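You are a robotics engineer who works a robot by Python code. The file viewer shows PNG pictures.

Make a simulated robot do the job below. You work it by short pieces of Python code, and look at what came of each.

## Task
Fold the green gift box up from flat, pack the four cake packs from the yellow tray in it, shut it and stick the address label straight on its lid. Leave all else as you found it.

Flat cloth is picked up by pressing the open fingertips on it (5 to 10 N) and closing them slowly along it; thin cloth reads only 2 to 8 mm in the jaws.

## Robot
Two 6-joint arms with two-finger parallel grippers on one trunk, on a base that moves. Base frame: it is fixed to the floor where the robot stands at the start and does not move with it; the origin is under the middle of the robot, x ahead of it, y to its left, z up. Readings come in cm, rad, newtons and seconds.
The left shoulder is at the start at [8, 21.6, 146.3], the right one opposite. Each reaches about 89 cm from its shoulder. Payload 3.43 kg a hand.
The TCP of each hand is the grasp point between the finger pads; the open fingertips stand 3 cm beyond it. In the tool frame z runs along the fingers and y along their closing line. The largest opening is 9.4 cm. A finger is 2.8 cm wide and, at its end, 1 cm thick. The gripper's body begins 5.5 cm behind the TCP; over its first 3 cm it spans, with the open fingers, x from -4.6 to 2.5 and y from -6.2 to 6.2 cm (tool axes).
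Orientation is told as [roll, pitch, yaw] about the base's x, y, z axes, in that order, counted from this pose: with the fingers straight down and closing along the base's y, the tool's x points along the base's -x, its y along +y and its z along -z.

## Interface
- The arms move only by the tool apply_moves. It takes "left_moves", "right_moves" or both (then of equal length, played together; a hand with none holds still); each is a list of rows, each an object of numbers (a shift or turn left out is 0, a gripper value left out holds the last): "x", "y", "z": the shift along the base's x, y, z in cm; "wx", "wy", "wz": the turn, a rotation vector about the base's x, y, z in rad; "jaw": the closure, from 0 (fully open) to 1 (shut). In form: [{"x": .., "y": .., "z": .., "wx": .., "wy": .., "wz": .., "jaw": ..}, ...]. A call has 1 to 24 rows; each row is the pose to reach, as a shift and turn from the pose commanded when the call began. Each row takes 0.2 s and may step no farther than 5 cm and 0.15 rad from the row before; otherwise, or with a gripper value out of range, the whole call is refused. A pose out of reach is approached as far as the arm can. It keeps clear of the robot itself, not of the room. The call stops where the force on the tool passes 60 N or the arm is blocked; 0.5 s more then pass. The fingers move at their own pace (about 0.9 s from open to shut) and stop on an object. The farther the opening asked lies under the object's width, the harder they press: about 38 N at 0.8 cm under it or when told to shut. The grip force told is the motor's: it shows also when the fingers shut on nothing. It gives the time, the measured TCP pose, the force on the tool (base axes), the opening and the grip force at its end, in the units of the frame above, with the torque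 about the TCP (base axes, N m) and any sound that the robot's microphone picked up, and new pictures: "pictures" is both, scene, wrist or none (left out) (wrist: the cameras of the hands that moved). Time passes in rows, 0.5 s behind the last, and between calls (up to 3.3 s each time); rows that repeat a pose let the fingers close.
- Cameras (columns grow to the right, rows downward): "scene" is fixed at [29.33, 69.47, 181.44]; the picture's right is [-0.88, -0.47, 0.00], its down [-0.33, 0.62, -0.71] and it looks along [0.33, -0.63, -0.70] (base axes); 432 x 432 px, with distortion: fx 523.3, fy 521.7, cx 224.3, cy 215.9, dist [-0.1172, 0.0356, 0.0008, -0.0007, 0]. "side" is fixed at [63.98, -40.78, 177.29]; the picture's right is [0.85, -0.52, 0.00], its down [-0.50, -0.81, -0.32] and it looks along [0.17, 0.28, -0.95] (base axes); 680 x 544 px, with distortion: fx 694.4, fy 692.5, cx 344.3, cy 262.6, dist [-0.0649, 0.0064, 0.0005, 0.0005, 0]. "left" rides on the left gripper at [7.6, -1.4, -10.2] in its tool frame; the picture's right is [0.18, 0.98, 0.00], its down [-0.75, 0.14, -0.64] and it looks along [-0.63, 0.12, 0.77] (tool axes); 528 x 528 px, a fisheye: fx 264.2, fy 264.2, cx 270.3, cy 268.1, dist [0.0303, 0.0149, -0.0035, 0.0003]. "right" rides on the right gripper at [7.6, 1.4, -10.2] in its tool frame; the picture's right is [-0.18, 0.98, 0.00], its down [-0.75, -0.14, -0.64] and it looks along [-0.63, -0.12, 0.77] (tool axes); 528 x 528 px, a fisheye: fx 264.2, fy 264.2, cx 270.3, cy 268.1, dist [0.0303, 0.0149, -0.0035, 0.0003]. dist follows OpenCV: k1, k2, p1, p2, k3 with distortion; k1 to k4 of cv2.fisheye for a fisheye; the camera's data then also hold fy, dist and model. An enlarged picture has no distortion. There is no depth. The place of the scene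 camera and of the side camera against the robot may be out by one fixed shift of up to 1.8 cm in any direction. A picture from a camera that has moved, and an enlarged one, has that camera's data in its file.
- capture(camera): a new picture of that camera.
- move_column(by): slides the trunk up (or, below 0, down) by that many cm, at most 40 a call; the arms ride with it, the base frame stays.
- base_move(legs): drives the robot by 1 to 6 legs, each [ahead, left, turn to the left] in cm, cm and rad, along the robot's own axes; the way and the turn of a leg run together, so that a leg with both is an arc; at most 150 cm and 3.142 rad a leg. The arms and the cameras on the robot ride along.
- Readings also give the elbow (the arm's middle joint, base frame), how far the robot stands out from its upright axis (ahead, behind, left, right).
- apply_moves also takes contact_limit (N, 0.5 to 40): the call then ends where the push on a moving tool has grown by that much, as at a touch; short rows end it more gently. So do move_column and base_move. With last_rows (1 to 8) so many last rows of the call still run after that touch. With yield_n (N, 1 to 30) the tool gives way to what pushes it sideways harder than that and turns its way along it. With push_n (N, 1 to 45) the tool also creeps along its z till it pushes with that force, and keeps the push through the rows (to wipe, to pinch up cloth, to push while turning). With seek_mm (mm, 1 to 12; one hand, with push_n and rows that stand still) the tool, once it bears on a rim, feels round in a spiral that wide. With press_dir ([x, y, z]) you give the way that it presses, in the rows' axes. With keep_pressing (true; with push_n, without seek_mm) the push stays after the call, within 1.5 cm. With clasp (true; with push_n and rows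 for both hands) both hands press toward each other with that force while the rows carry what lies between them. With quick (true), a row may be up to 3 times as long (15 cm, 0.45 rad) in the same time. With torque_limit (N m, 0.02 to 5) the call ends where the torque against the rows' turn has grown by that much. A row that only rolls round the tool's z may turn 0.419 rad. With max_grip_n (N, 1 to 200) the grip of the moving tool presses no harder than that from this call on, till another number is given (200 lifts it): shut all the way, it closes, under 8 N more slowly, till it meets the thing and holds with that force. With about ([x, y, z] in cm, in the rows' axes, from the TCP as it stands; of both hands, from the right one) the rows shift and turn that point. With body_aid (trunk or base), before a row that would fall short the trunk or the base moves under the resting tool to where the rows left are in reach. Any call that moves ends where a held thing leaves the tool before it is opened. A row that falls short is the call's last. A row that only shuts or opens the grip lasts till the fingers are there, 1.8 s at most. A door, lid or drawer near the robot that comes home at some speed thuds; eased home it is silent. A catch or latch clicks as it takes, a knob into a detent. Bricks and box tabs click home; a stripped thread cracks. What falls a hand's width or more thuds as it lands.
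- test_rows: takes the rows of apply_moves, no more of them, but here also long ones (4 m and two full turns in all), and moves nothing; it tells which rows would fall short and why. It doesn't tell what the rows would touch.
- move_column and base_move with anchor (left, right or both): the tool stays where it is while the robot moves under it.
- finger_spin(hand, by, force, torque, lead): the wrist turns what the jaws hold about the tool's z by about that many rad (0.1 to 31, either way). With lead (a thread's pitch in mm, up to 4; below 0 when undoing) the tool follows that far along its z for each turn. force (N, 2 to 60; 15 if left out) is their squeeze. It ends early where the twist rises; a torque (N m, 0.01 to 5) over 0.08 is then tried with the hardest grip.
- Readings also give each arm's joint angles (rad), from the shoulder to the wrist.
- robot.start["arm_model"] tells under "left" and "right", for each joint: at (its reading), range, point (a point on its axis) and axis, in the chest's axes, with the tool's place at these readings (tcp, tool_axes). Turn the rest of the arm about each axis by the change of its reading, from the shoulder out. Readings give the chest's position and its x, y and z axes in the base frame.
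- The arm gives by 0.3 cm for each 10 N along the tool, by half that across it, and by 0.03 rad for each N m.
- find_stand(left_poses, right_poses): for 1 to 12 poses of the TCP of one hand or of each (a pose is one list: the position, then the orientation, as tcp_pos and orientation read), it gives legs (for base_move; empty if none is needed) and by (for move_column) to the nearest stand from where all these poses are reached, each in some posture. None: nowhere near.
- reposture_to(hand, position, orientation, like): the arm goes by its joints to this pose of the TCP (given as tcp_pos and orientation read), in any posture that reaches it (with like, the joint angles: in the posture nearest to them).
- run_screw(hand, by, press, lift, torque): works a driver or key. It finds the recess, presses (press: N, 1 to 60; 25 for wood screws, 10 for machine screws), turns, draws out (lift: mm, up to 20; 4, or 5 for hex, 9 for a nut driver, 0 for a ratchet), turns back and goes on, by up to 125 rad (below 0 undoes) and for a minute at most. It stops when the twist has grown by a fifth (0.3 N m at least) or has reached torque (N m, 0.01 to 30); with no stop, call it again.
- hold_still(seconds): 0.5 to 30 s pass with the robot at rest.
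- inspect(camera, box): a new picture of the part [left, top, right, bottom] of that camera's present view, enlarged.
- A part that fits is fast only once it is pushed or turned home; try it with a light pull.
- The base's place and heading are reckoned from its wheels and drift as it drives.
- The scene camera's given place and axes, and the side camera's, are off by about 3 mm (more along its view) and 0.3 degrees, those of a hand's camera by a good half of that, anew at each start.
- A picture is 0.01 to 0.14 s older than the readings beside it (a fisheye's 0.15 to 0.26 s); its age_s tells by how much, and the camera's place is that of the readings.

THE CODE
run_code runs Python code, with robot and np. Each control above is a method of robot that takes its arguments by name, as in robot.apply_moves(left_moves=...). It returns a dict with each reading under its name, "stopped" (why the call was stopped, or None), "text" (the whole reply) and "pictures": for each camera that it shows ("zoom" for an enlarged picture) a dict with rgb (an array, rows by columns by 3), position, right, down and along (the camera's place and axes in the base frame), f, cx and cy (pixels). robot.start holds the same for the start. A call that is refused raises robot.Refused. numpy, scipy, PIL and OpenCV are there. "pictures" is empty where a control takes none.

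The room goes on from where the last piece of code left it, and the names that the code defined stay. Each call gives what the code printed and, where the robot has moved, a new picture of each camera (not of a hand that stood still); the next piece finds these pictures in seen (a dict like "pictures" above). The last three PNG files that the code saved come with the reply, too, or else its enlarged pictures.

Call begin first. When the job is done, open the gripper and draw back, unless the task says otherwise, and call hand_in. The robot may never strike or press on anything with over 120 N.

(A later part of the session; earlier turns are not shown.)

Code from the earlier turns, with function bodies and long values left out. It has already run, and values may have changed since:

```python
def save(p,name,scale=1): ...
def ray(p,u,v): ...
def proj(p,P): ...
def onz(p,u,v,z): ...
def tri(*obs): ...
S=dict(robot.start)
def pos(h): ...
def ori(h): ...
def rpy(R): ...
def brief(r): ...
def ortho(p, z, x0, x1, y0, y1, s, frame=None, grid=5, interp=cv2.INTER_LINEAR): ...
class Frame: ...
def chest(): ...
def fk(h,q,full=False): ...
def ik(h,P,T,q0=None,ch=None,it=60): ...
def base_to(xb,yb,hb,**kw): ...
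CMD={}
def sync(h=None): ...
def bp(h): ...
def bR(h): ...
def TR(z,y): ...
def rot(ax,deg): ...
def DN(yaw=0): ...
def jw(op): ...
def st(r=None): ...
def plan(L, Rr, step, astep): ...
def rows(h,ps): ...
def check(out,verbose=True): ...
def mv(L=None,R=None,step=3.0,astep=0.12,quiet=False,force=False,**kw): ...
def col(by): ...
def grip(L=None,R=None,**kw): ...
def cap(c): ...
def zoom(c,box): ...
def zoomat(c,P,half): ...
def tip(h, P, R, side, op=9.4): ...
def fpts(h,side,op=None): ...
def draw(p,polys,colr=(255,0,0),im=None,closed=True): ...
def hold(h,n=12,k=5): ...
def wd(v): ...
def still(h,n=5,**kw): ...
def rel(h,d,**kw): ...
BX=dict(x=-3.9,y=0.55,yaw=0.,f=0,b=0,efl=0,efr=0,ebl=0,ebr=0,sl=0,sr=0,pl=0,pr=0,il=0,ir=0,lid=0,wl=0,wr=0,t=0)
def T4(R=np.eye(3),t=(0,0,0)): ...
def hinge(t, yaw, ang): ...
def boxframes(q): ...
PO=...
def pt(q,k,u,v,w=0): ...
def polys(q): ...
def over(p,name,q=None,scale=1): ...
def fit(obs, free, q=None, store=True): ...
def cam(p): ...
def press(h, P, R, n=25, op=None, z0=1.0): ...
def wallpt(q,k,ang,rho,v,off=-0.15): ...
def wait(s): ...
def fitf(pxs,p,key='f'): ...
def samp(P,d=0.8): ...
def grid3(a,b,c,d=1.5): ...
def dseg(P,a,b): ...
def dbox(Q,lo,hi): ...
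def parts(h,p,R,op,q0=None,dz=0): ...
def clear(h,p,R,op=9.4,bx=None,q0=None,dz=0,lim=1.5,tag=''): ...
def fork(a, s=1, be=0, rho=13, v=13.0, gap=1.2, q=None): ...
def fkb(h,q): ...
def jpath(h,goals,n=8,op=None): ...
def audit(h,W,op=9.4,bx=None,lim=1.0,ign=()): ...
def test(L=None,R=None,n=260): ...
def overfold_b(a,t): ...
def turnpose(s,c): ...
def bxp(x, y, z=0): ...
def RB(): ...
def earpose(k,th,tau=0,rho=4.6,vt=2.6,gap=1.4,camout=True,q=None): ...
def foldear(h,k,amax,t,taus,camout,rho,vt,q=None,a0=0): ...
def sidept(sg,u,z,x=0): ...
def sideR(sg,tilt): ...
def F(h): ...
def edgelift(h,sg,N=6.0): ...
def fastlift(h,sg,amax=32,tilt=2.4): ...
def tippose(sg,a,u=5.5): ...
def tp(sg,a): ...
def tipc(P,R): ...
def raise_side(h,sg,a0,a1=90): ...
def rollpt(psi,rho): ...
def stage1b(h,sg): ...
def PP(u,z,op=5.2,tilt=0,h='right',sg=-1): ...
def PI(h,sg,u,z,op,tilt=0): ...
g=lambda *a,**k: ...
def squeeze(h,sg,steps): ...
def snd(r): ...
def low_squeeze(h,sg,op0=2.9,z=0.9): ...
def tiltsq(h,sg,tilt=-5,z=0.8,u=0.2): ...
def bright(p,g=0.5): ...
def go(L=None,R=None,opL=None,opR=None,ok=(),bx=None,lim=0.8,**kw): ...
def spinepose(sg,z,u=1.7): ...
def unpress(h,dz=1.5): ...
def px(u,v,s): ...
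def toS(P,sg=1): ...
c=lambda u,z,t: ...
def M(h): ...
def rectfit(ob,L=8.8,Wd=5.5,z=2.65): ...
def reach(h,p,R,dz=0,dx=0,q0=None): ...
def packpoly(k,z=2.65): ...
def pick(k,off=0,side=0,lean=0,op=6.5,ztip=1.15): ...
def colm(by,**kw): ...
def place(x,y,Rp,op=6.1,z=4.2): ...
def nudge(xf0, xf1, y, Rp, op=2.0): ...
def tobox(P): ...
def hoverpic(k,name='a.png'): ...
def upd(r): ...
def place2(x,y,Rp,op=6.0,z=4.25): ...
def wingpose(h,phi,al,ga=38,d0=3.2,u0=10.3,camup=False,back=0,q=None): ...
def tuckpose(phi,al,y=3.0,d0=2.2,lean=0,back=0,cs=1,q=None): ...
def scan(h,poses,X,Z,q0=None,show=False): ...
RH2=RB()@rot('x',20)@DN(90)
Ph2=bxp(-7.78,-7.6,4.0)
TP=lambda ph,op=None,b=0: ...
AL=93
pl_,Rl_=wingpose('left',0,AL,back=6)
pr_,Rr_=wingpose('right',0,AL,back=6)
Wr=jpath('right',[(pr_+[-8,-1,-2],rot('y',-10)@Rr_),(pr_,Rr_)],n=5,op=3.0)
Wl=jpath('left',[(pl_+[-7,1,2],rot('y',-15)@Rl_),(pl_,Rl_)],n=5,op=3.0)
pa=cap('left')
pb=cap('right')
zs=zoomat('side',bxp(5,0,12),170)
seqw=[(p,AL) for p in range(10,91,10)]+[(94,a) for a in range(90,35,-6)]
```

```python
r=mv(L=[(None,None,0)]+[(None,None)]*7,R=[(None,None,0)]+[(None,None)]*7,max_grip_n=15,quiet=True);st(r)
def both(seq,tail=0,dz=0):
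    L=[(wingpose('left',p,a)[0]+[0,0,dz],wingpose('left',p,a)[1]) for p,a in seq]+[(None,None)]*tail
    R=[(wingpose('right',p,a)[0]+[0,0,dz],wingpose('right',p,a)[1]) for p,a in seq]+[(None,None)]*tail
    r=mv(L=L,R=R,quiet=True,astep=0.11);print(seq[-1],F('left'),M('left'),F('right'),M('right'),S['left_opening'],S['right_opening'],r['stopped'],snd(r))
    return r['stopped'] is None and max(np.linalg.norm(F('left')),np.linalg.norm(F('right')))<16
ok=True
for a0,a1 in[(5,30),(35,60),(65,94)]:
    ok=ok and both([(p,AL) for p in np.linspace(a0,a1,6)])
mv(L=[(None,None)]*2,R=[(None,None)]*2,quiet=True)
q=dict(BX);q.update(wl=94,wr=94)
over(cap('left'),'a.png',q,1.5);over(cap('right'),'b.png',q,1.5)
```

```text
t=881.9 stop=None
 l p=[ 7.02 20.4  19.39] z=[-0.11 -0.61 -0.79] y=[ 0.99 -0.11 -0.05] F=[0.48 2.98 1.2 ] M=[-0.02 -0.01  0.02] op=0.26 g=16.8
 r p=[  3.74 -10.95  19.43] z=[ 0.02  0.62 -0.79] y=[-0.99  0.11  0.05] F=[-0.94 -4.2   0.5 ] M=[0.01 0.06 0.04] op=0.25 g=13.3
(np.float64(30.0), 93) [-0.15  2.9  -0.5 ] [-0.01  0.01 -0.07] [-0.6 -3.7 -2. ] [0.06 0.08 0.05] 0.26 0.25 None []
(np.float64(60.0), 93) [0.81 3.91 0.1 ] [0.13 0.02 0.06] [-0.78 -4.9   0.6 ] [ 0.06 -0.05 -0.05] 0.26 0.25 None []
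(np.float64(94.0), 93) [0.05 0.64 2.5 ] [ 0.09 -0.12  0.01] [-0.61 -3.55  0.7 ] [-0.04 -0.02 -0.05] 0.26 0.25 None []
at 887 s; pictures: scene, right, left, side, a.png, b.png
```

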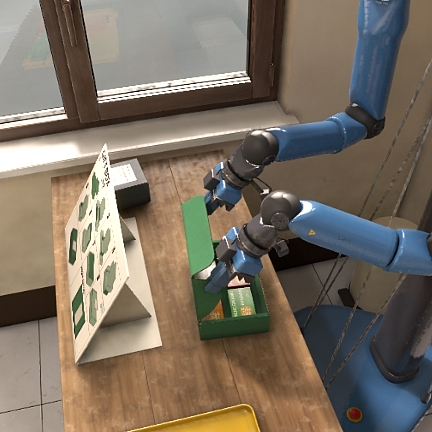

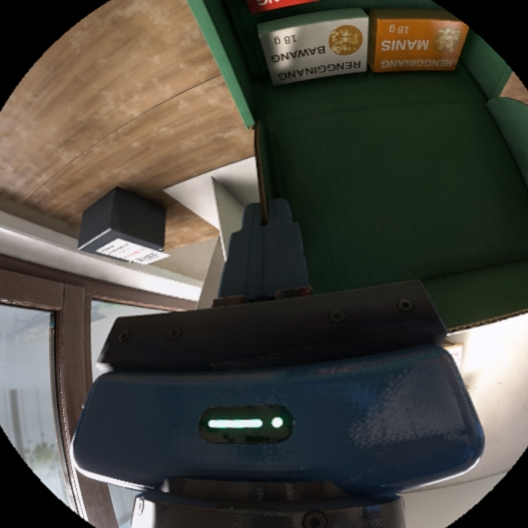

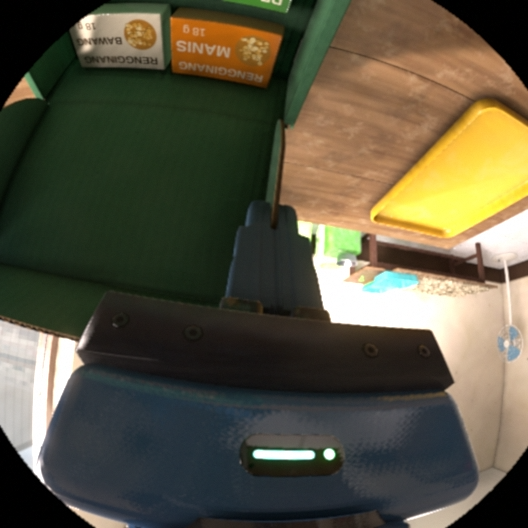

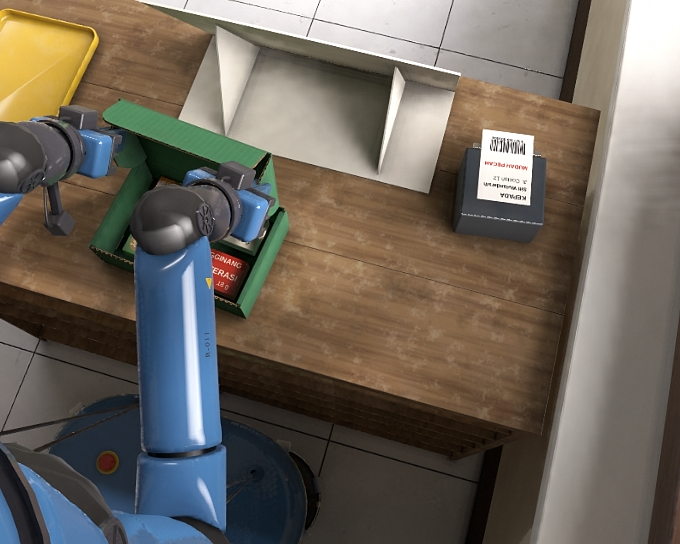

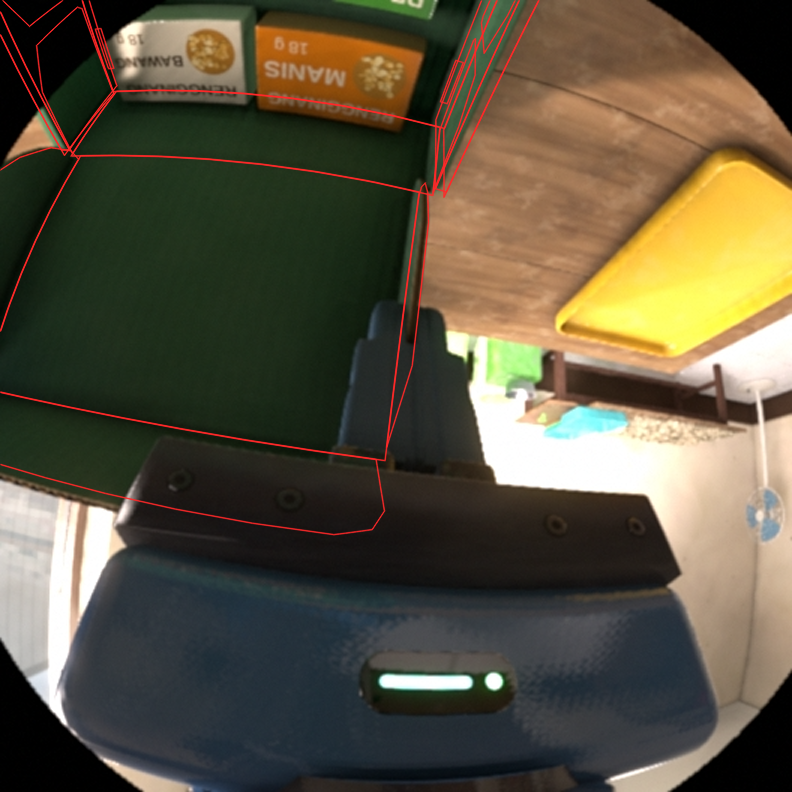

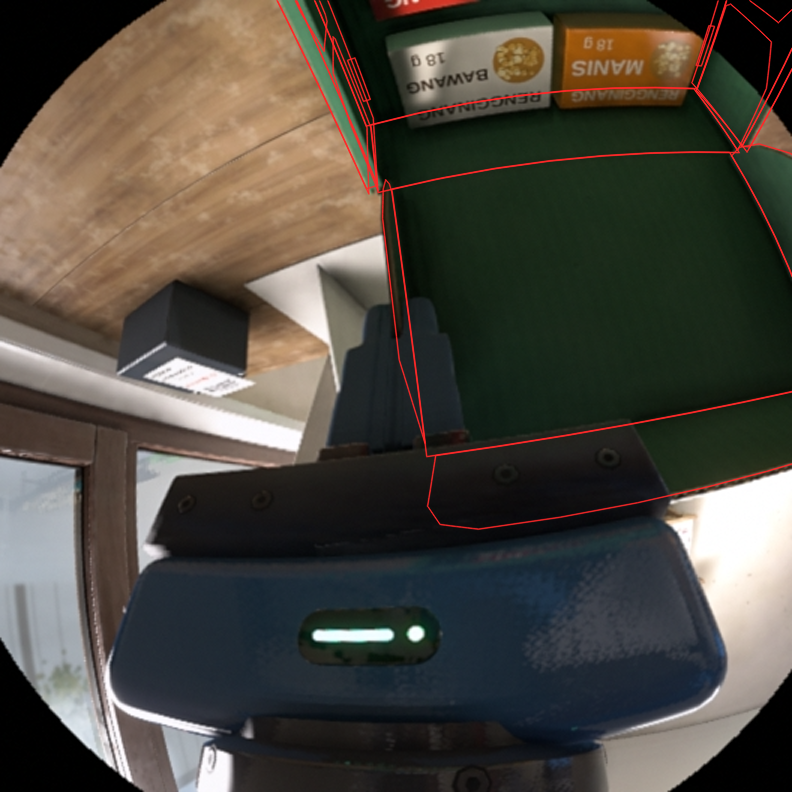

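```python
ok=True
for a0,a1 in[(89,74),(70,58),(55,47),(45,42)]:
    ok=ok and both([(93.5,a) for a in np.linspace(a0,a1,5 if a0>50 else 3)],dz=0.0)
mv(L=[(None,None)]*2,R=[(None,None)]*2,quiet=True);st()
BX.update(wl=93,wr=93,lid=92-42)
over(bright(cap('left')),'a.png',BX,1.5);over(bright(cap('right')),'b.png',BX,1.5);zs=zoomat('side',bxp(0,0,8),130);over(bright(zs,0.7),'c.png',BX,1.5)
```

```text
(93.5, np.float64(74.0)) [-2.19  2.34  4.1 ] [ 0.06 -0.18  0.04] [-0.18 -3.54  1.7 ] [ 0.05  0.14 -0.13] 0.26 0.25 None []
(93.5, np.float64(58.0)) [1.29 1.95 3.4 ] [-0.02 -0.09  0.02] [ 0.71 -2.6  -0.2 ] [-0.04 -0.18 -0.08] 0.26 0.25 None []
(93.5, np.float64(47.0)) [0.78 2.43 1.7 ] [0.02 0.05 0.05] [-0.62 -3.13 -0.9 ] [ 0.04 -0.09 -0.08] 0.26 0.25 None []
(93.5, np.float64(42.0)) [0.81 4.05 1.9 ] [ 0.01 -0.01  0.18] [-1.74 -3.59 -0.5 ] [ 0.04  0.04 -0.09] 0.26 0.25 None []
 l p=[-6.85 16.48 11.36] z=[ 1.   -0.07 -0.07] y=[ 0.06  1.   -0.05] F=[0.77 2.99 2.6 ] M=[ 0.04 -0.08  0.17] op=0.26 g=16.4
 r p=[-9.14 -4.17 11.43] z=[ 0.99 -0.14 -0.08] y=[0.15 0.99 0.05] F=[-1.24 -3.78 -0.4 ] M=[ 0.03  0.01 -0.11] op=0.25 g=13.4
at 893 s; pictures: scene, right, left, side, a.png, b.png, c.png
```

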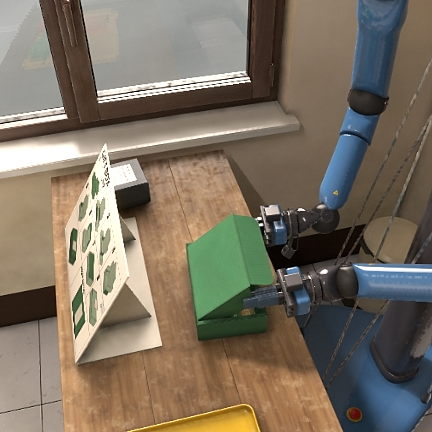

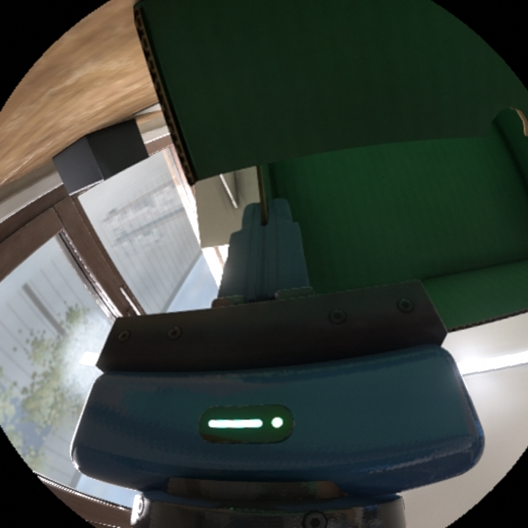

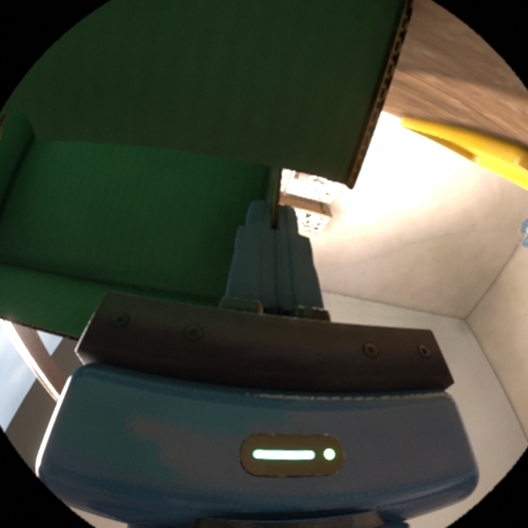

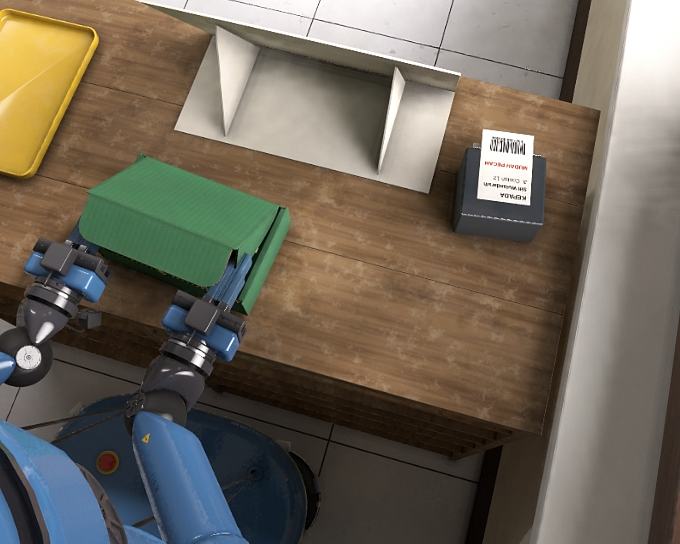

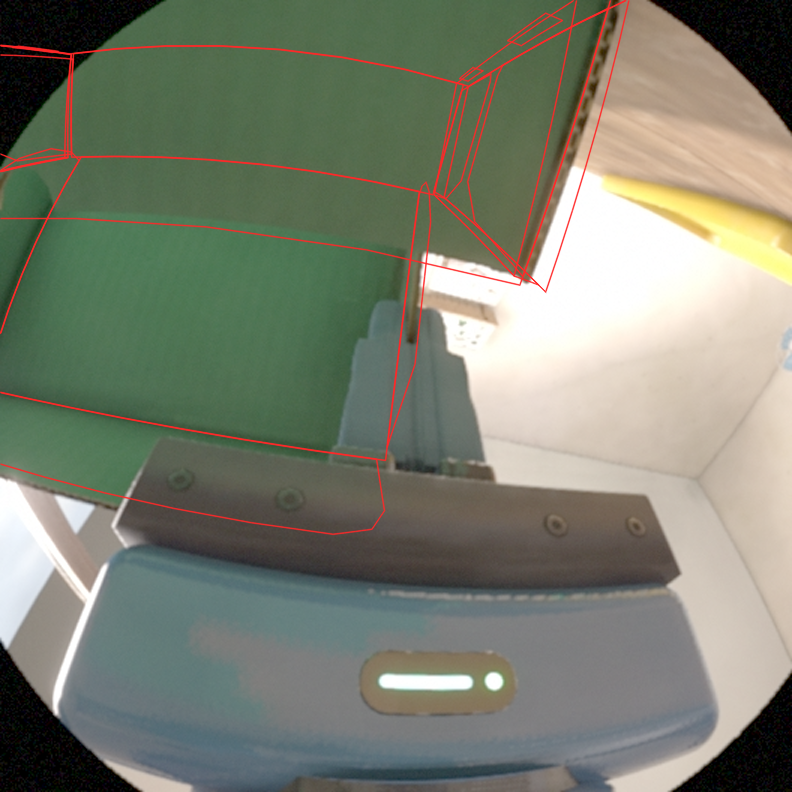

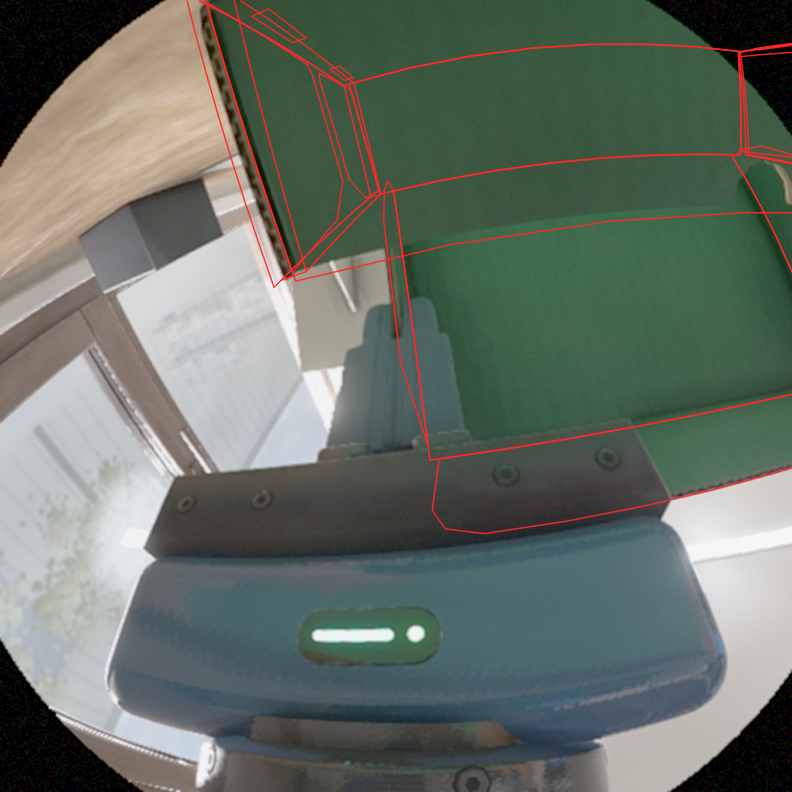

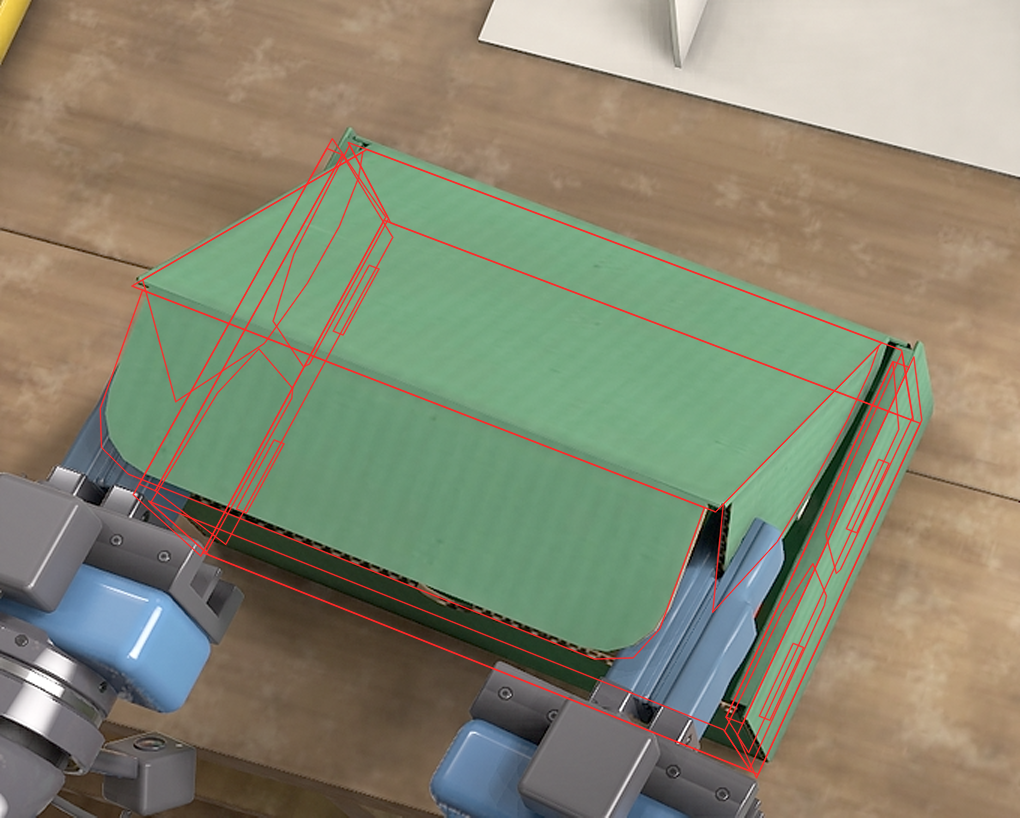

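```python
print(PO['sl'],PO['pl'],PO['b'])
pL,RL=CMD['left']
W=[(pL-5*RL[:,2],RL,2.2),(pL-5*RL[:,2]+[0,6,1.5],RL,2.2)]
test(L=W)
mv(L=[(None,None,2.2)]+[(None,None)]*4,quiet=True);print(S['left_opening'],F('left'),F('right'),M('right'))
r=mv(L=W+[(None,None)],quiet=True,step=1.5);st(r)
zs=zoomat('side',bxp(0,0,8),130);over(bright(zs,0.7),'c.png',BX,1.5)
zc=zoomat('scene',bxp(0,0,8),75);over(bright(zc,0.7),'a.png',BX,2)
```

```text
[(0, 7.8), (6.5, 7.8), (6.5, -7.8), (0, -7.8)] [(0, 7.35), (0.65, 7.35), (0.65, -7.35), (0, -7.35)] [(0, 11.5), (6.5, 11.5), (6.5, -11.5), (0, -11.5)]
every row is in reach
2.25 [ 0.23 -0.63  0.2 ] [ 0.64 -0.19  0.  ] [-0.06  0.08  0.03]
t=896.9 stop=None
 l p=[-11.93  23.04  12.9 ] z=[ 0.99 -0.08 -0.07] y=[ 0.07  1.   -0.05] F=[-0.47 -0.93 -0.7 ] M=[-0.01  0.01  0.01] op=2.25 g=0.0
 r p=[-9.25 -4.01 11.45] z=[ 0.99 -0.14 -0.07] y=[0.14 0.99 0.05] F=[-0.28 -0.15  0.1 ] M=[0.04 0.19 0.  ] op=0.25 g=13.3
at 897 s; pictures: scene, left, side, c.png, a.png
```

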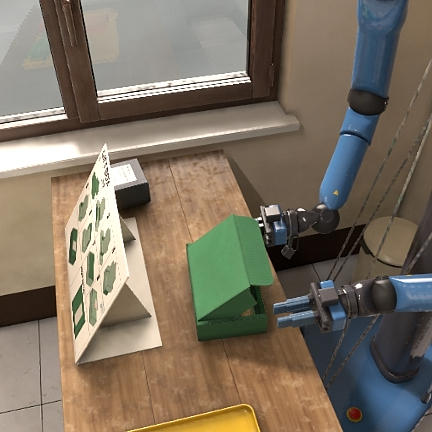

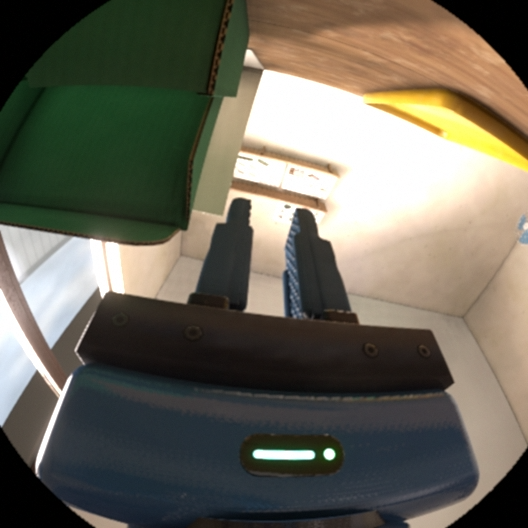

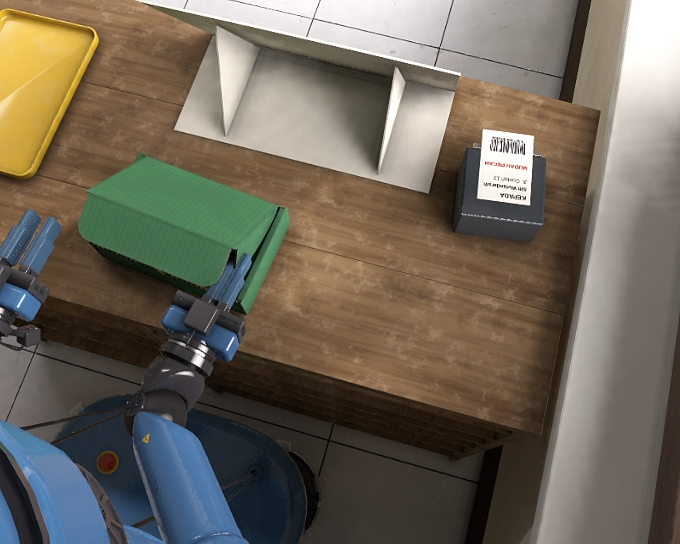

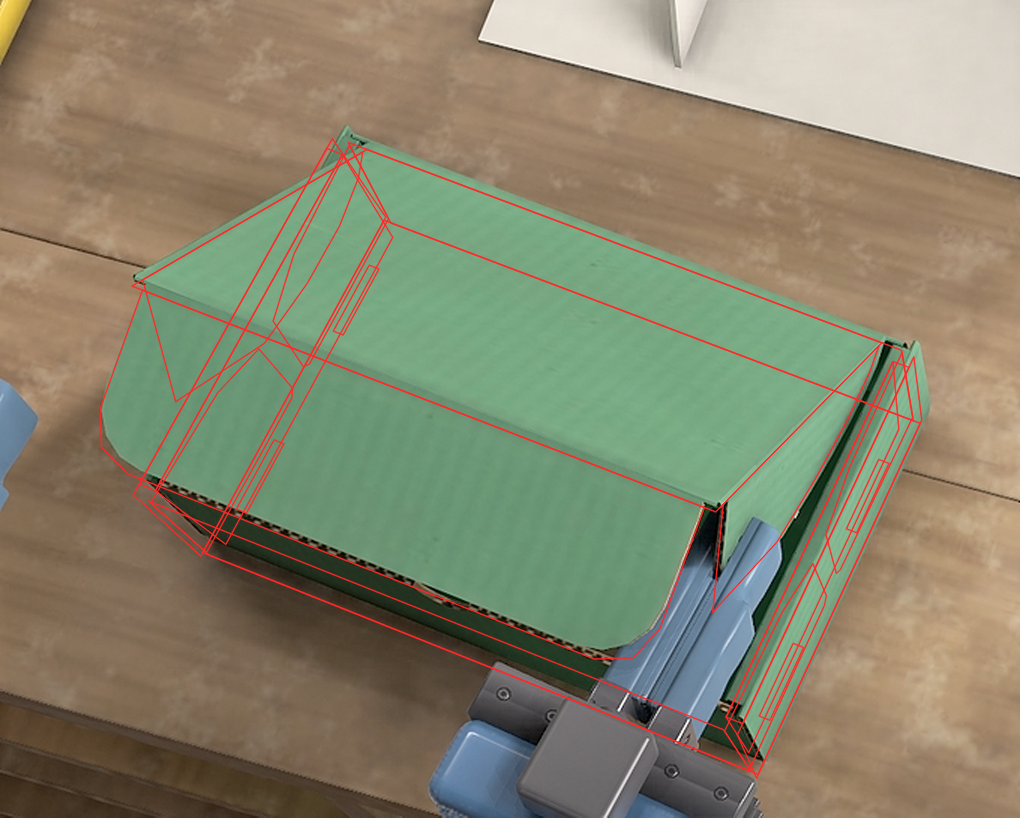

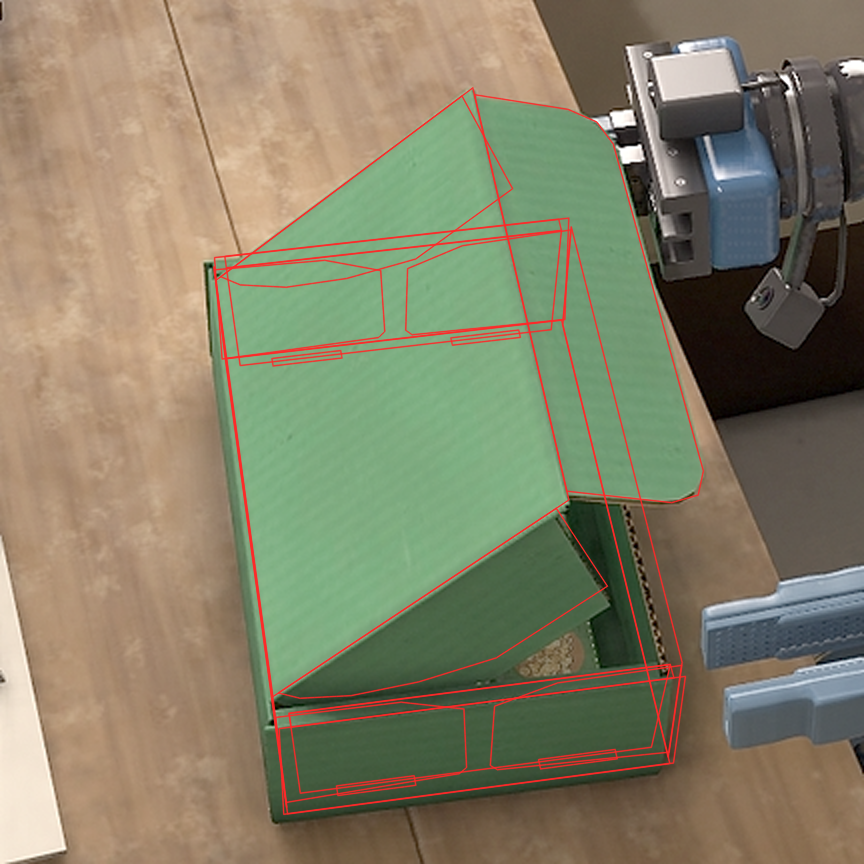

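```python
P15=lambda u,v:px(u,v,1.5);P2=lambda u,v:px(u,v,2)
obs=[(zs,'sl',(6.6,7.8,-.1),P15(916,342)),(zs,'sl',(0,-7.8,-.15),P15(763,758)),(zs,'sr',(6.6,-7.8,-.1),P15(347,128)),
(zs,'lid',(14.9,10.7,-.1),P15(137,277)),(zs,'lid',(14.9,-10.7,-.1),P15(720,503)),(zs,'lid',(0,-10.7,-.1),P15(885,342)),
(zc,'sr',(0,-7.8,-.15),P2(274,822)),(zc,'sr',(0,7.8,-.15),P2(662,771)),(zc,'lid',(14.9,10.7,0),P2(567,505)),(zc,'lid',(14.9,-10.7,0),P2(472,90)),
(zc,'f',((6.5,-10,0),(6.5,10,0)),P2(645,585)),(zs,'f',((6.5,-10,0),(6.5,10,0)),P15(560,645)),
(zc,'t',((5.9,-8,0),(5.9,8,0)),P2(668,330)),(zs,'t',((5.9,-8,0),(5.9,8,0)),P15(350,560))]
fit(obs,['x','y','yaw','b','lid','t','f'])
BX['wr']=85
over(bright(zs,0.7),'c.png',BX,1.5)
def forkpose(al,ph,lam,s2,y=0.5,gap=0.0):
    b=np.radians(BX['b']);H=np.array([7.65+6.5*np.cos(b),0.15+6.5*np.sin(b)]);a,p,l=np.radians([al,ph,lam])
    A=H+14.9*np.array([-np.cos(a),np.sin(a)])
    nl=np.array([np.sin(a),np.cos(a)]);dt=np.array([-np.cos(a-p),np.sin(a-p)]);nt=np.array([np.sin(a-p),np.cos(a-p)])
    w=s2*np.sin(p)/np.sin(a+l);s1=w*np.sin(p-a-l)/np.sin(p)
    c1=A+s1*np.array([np.cos(a),-np.sin(a)])+0.15*nl;c2=A+s2*dt+0.15*nt
    m=(c1+c2)/2;R=RB()@rot('y',-lam)@DN(-90)
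    return tipc(bxp(m[0],y,m[1]),R)-gap*R[:,2],R,float(np.linalg.norm(c1-c2)),s1
al0=180-BX['b']-BX['lid'];print(al0)
for a in[(al0,70,8,4.5),(38,76,12,4.3),(34,84,16,4.0),(31,96,20,3.8),(28,107,24,3.7),(23,107,28,3.6),(18,104,30,3.5)]:
    p,R,w,s1=forkpose(*a);q=dict(BX);q.update(lid=180-q['b']-a[0],t=a[1]);clear('left',p,R,w,bx=q,q0=[-0.5,0.2,0,1.7,0,-1.7,-1.2],tag=f'{a} w={w:.2f} s1={s1:.2f}')
```

```text
{'x': -2.71, 'y': 5.65, 'yaw': 173.69, 'b': 91.76, 'lid': 46.32, 't': 56.78, 'f': 89.41} rms 0.123
41.91174044462407
(41.91174044462407, 70, 8, 4.5) w=5.69 s1=2.02 l err 0.0 [-0.68  0.06  1.82 -0.08 -1.76 -1.02] fing-t:0.1
(38, 76, 12, 4.3) w=5.63 s1=2.46 l err 0.0 [-0.71  0.01  1.83 -0.12 -1.67 -0.99] fing-t:0.2
(34, 84, 16, 4.0) w=5.39 s1=2.92 l err 0.0 [-0.74 -0.03  1.83 -0.16 -1.57 -0.96] fing-lid:0.2
(31, 96, 20, 3.8) w=5.09 s1=3.46 l err 0.0 [-0.76 -0.06  1.82 -0.21 -1.48 -0.93] 
(28, 107, 24, 3.7) w=4.73 s1=3.85 l err 0.0 [-0.78 -0.09  1.8  -0.26 -1.38 -0.9 ] 
(23, 107, 28, 3.6) w=4.67 s1=3.84 l err 0.0 [-0.82 -0.13  1.79 -0.32 -1.29 -0.83] 
(18, 104, 30, 3.5) w=4.81 s1=3.90 l err 0.0 [-0.84 -0.15  1.76 -0.36 -1.23 -0.79]
at 897 s; pictures: c.png
```

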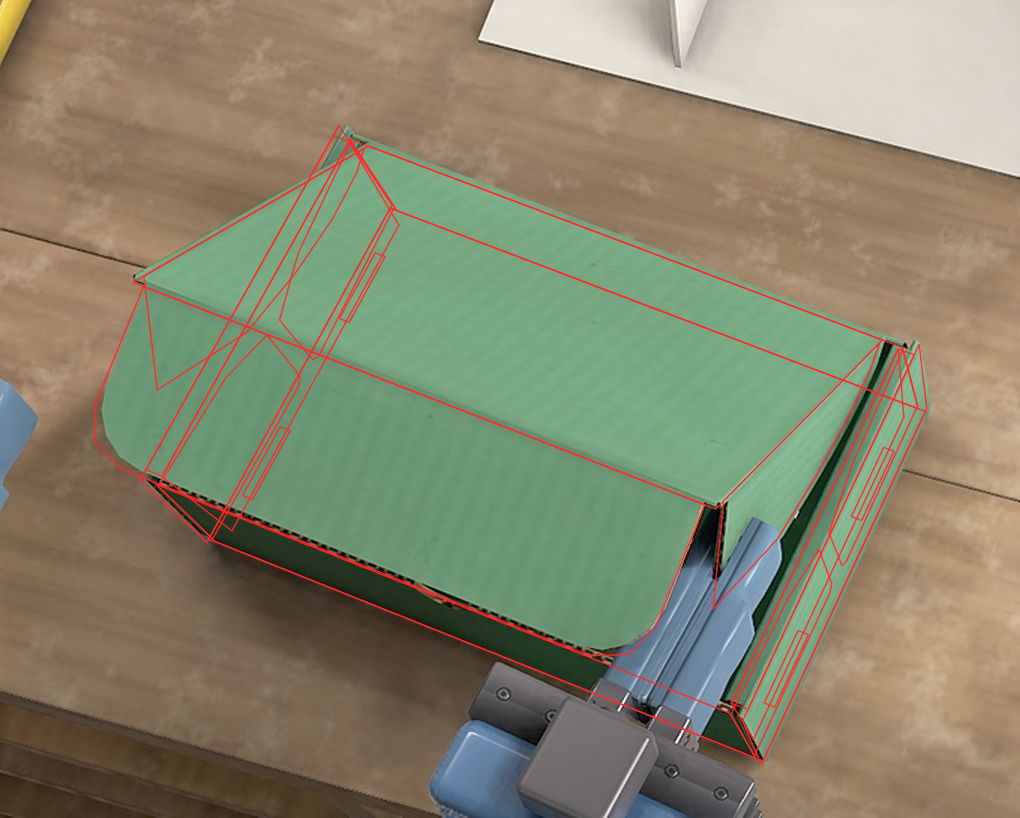

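```python
BX['t']=58
p,R,w,_=forkpose(al0,70,8,4.5,gap=3.5)
g1=(np.array([-10,25,22.]),rot('y',-50)@DN(0),[-0.4,-0.1,0,1.8,-0.3,-1.0,0.4])
g2=(np.array([-8,18,23.]),rot('y',-20)@DN(-60),[-0.5,0.1,0,1.8,-0.1,-1.6,-0.6])
Wl=jpath('left',[g1,g2,(p,R)],n=6,op=w)
print(np.round([x[0] for x in Wl],1))
test(L=Wl)
go(L=Wl+[(None,None)]*3,quiet=True);st();print(CMD['left'][0])
over(cap('left'),'a.png',BX,1.5)
```

```text
[[-10.5  25.9  14.8]
 [ -9.8  28.1  15.7]
 [ -9.7  29.1  16.5]
 [ -9.8  28.8  17.5]
 [ -9.9  27.4  19.2]
 [-10.   25.   22. ]
 [ -9.2  24.2  21.5]
 [ -8.5  23.2  21.3]
 [ -8.1  22.   21.3]
 [ -7.9  20.7  21.6]
 [ -7.8  19.4  22.2]
 [ -8.   18.   23. ]
 [ -7.8  16.2  22.5]
 [ -7.7  14.3  22.1]
 [ -7.7  12.4  21.8]
 [ -7.8  10.6  21.6]
 [ -8.1   8.7  21.5]
 [ -8.4   6.8  21.4]]
every row is in reach
audit left {}
 l p=[-8.25  6.85 21.47] z=[ 0.14 -0.01 -0.99] y=[ 0.98 -0.11  0.14] F=[ 0.07 -0.07 -0.4 ] M=[0.02 0.02 0.03] op=5.77 g=0.1
 r p=[-9.25 -4.01 11.45] z=[ 0.99 -0.14 -0.07] y=[0.14 0.99 0.05] F=[-0.06 -0.36  0.7 ] M=[-0.04  0.11  0.02] op=0.25 g=13.6
[-8.38  6.78 21.42]
at 904 s; pictures: scene, left, side, a.png
```

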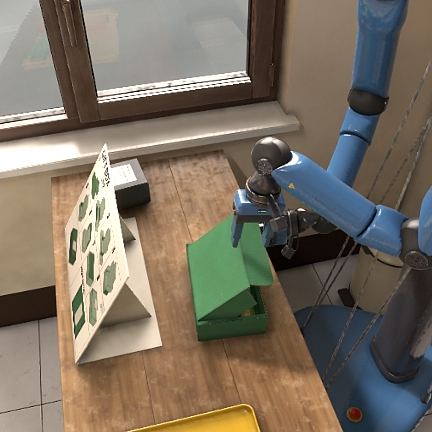

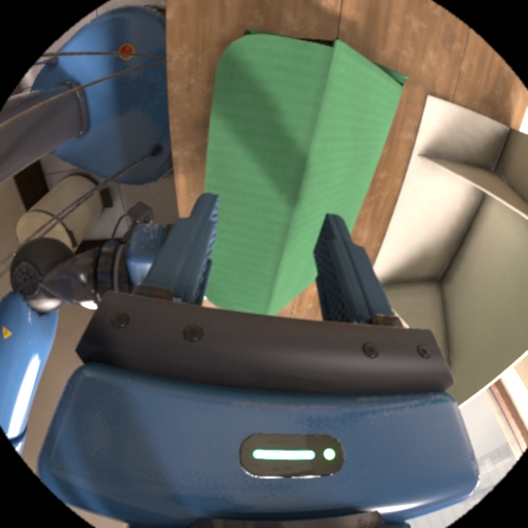

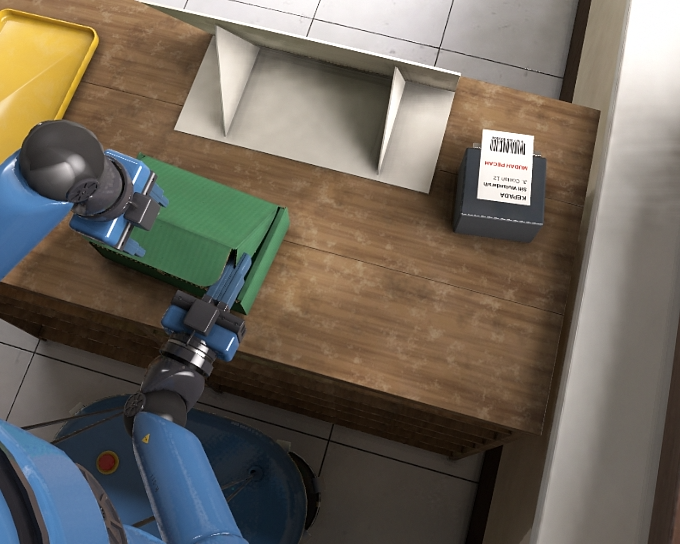

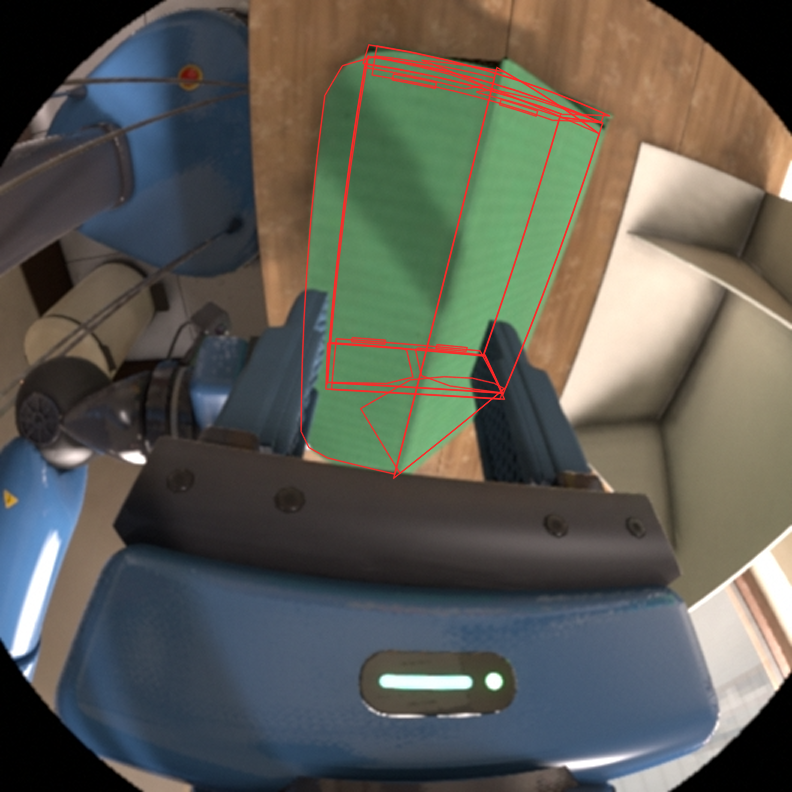

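```python
p,R,w,_=forkpose(al0,69,8,4.5,gap=0.05)
r=mv(L=[(p-1.2*R[:,2],R,w)],quiet=True,step=1.2)
r=mv(L=[(p,R,w),(None,None),(None,None)],quiet=True,step=0.4);print(F('left'),M('left'),F('right'),M('right'))
pR,RR=CMD['right']
W=[(pR-5*RR[:,2],RR,2.2),(pR-5*RR[:,2]+[0,-7,1.5],RR,2.2)]
test(R=W)
mv(R=[(None,None,2.2)]+[(None,None)]*4,quiet=True);print(S['right_opening'],F('left'),F('right'))
r=mv(R=W+[(None,None)],quiet=True,step=1.5);st(r)
BX.update(wl=85,t=69)
zs=zoomat('side',bxp(0,0,8),130);over(bright(zs,0.7),'c.png',BX,1.5)
```

```text
[ 0.15 -0.14  1.3 ] [ 0.01  0.03 -0.03] [ 0.21 -0.06 -1.1 ] [ 0.01 -0.01  0.02]
right hand would fall short: row 1 (row 1: the arm would meet the robot's body; short by 1.1 cm and 0.0 rad; another posture of the arm reaches the last pose; with body_aid the robot looks for a place from which the rows are in reach)
2.23 [0.68 0.87 0.9 ] [-0.16  0.56 -0.9 ]
t=908.6 stop=None
  !! right hand out of reach, approached as far as the arm can: row 4 (row 4: the arm would meet the robot's body; short by 0.9 cm and 0.0 rad)
 l p=[-7.78  6.73 17.93] z=[ 0.14 -0.01 -0.99] y=[ 0.98 -0.11  0.14] F=[-0.    0.14  1.6 ] M=[-0.03  0.03  0.  ] op=5.76 g=0.4
 r p=[-13.12  -3.52  11.83] z=[ 0.99 -0.14 -0.07] y=[0.14 0.99 0.05] F=[ 0.3  -0.56 -0.5 ] M=[ 0.02  0.02 -0.02] op=2.23 g=0.1
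t=908.6 stop=None
  !! right hand out of reach, approached as far as the arm can: row 4 (row 4: the arm would meet the robot's body; short by 0.9 cm and 0.0 rad)
 l p=[-7.78  6.73 17.93] z=[ 0.14 -0.01 -0.99] y=[ 0.98 -0.11  0.14] F=[-0.    0.14  1.6 ] M=[-0.03  0.03  0.  ] op=5.76 g=0.4
 r p=[-13.12  -3.52  11.83] z=[ 0.99 -0.14 -0.07] y=[0.14 0.99 0.05] F=[ 0.3  -0.56 -0.5 ] M=[ 0.02  0.02 -0.02] op=2.23 g=0.1
at 909 s; pictures: scene, right, left, side, c.png
```

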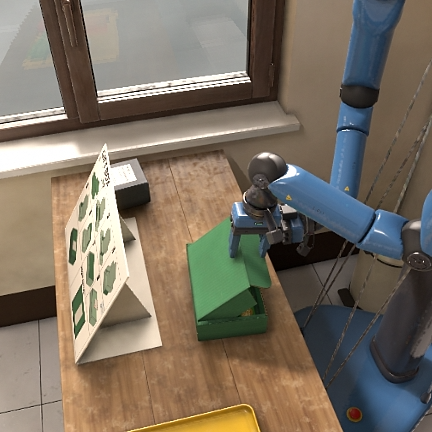

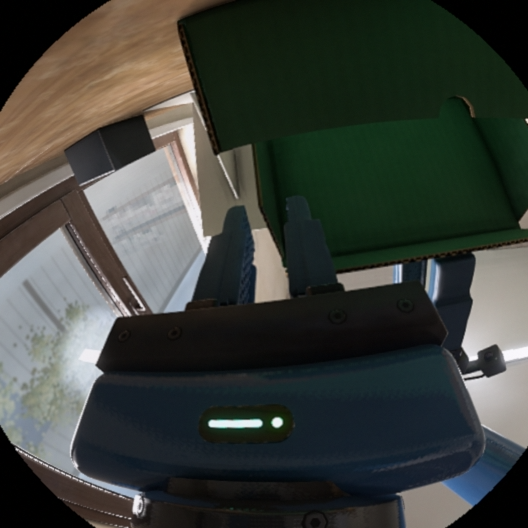

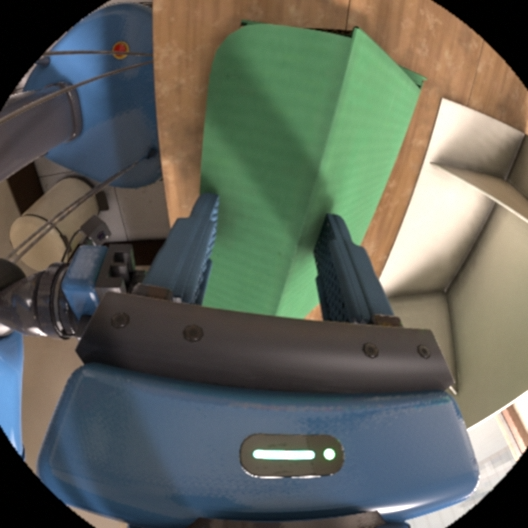

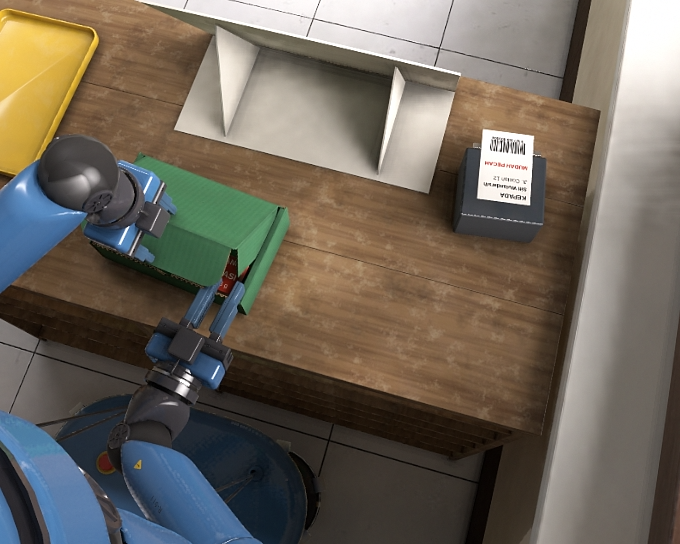

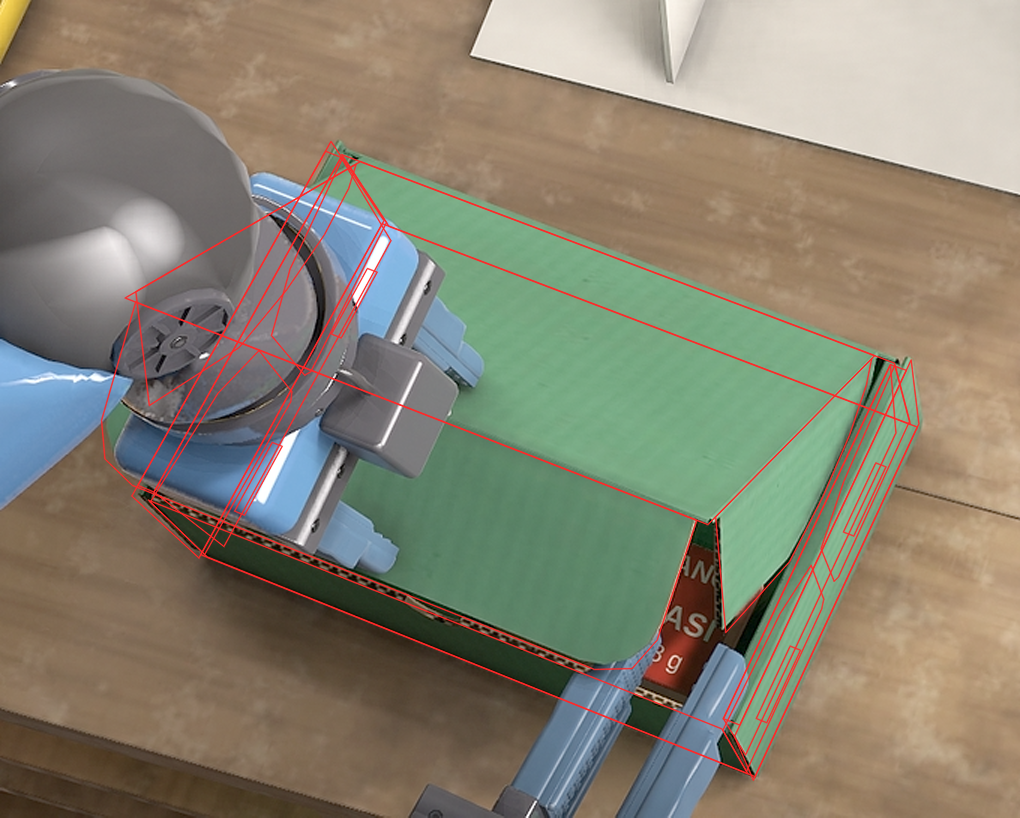

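```python
mv(R=[(None,None)]*2,quiet=True,force=True);sync('right');pR,RR=CMD['right']
W=[(pR+[0,-2,-0.1],RR),(pR+[-0.3,-9,0],RR)]
test(R=W);go(R=W,quiet=True,step=1.5,ok=('fing-t',))
RBk=RB()@rot('x',4)@DN(0)
Pb=lambda gap,z:(tipc(bxp(7.65+0.15-0.1+1.4+gap,-4.8,z),RBk),RBk)
g1=(np.array([-8,-17,20.]),rot('y',-50)@DN(0),[0,-0.1,0,1.8,0,-1.0,0])
g2=(np.array([5,-16,17.]),rot('y',-10)@RBk,[0.1,0.3,0,1.5,0,-1.7,0])
Wr=jpath('right',[g1,g2],n=6,op=9.4)+[(Pb(1.5,12.5)[0]+[0,-4,0],rot('y',-3)@RBk,9.4),(*Pb(1.0,9),9.4),(*Pb(0.8,4.2),9.4)]
print(np.round([x[0] for x in Wr],1));test(R=Wr,n=500);audit('right',Wr,9.4)
```

```text
every row is in reach
audit right {}
[[-12.8 -18.3  11.9]
 [-13.4 -21.7  11.1]
 [-13.9 -22.4  10.4]
 [-13.1 -21.1  11.1]
 [-10.9 -18.9  14.1]
 [ -8.  -17.   20. ]
 [ -5.6 -16.8  17.8]
 [ -3.3 -16.6  16.2]
 [ -1.  -16.5  15.3]
 [  1.1 -16.3  15.1]
 [  3.2 -16.2  15.7]
 [  5.  -16.   17. ]
 [  7.3  -4.5  15.5]
 [  6.8  -0.4  12. ]
 [  6.6  -0.4   7.2]]
every row is in reach
audit right {}
at 911 s; pictures: scene, right, side
```

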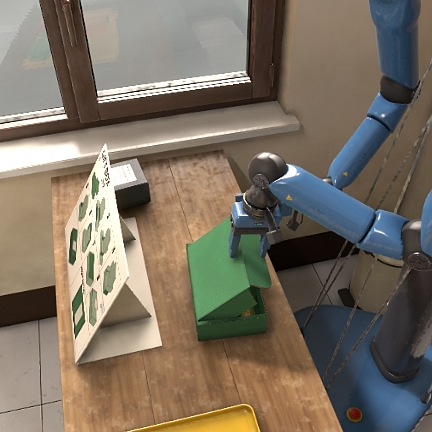

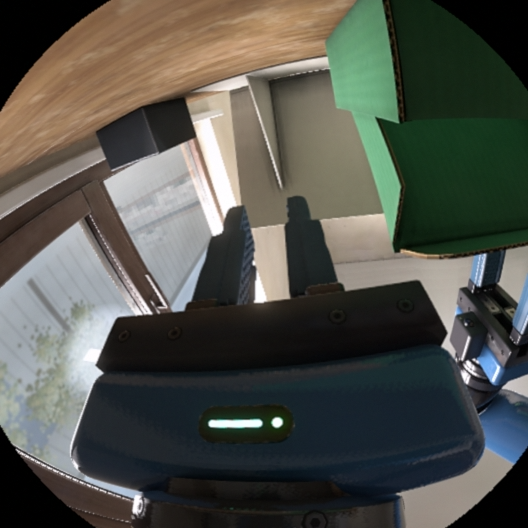

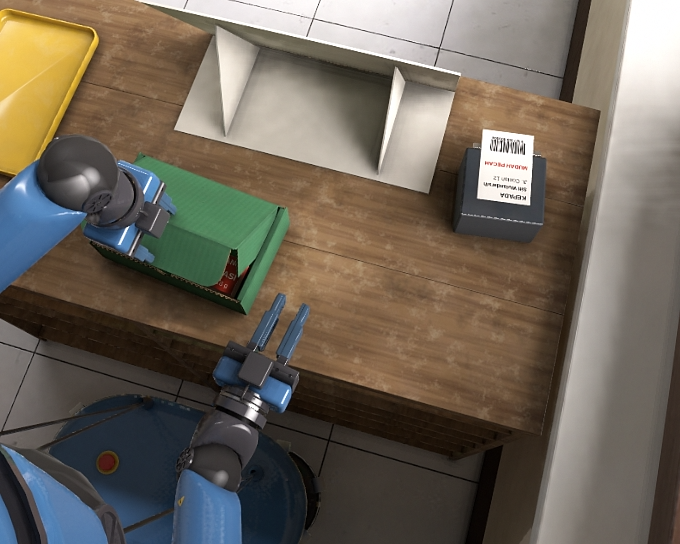

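```python
Wr=Wr[:-2]+[(Pb(0.9,4.2)[0]+RB()@[0,-4,0],RBk,9.4),(*Pb(0.8,4.2),9.4),(None,None),(None,None),(None,None)]
go(R=Wr,quiet=True);print(bp('right'),CMD['right'][0],F('right'));sync('right')
mv(R=[(*Pb(0.15,4.2),9.4),(None,None),(None,None)],quiet=True,step=0.3);st()
zs=zoomat('side',bxp(0,0,8),130);over(bright(zs,0.7),'c.png',BX,1.5)
zc=zoomat('scene',bxp(0,0,8),75);over(bright(zc,0.7),'a.png',BX,2)
```

```text
audit right {}
[ 6.61 -0.55  7.01] [ 6.58 -0.41  7.19] [ 0.36 -0.2  -0.1 ]
 l p=[-7.78  6.73 17.92] z=[ 0.14 -0.01 -0.99] y=[ 0.98 -0.11  0.14] F=[-0.21 -0.08  0.8 ] M=[-0.03  0.01 -0.01] op=5.74 g=0.4
 r p=[ 5.92 -0.11  7.15] z=[ 0.01  0.07 -1.  ] y=[0.11 0.99 0.07] F=[ 1.14 -0.39  0.1 ] M=[ 0.02 -0.05  0.01] op=9.35 g=0.0
at 920 s; pictures: scene, right, side, c.png, a.png
```

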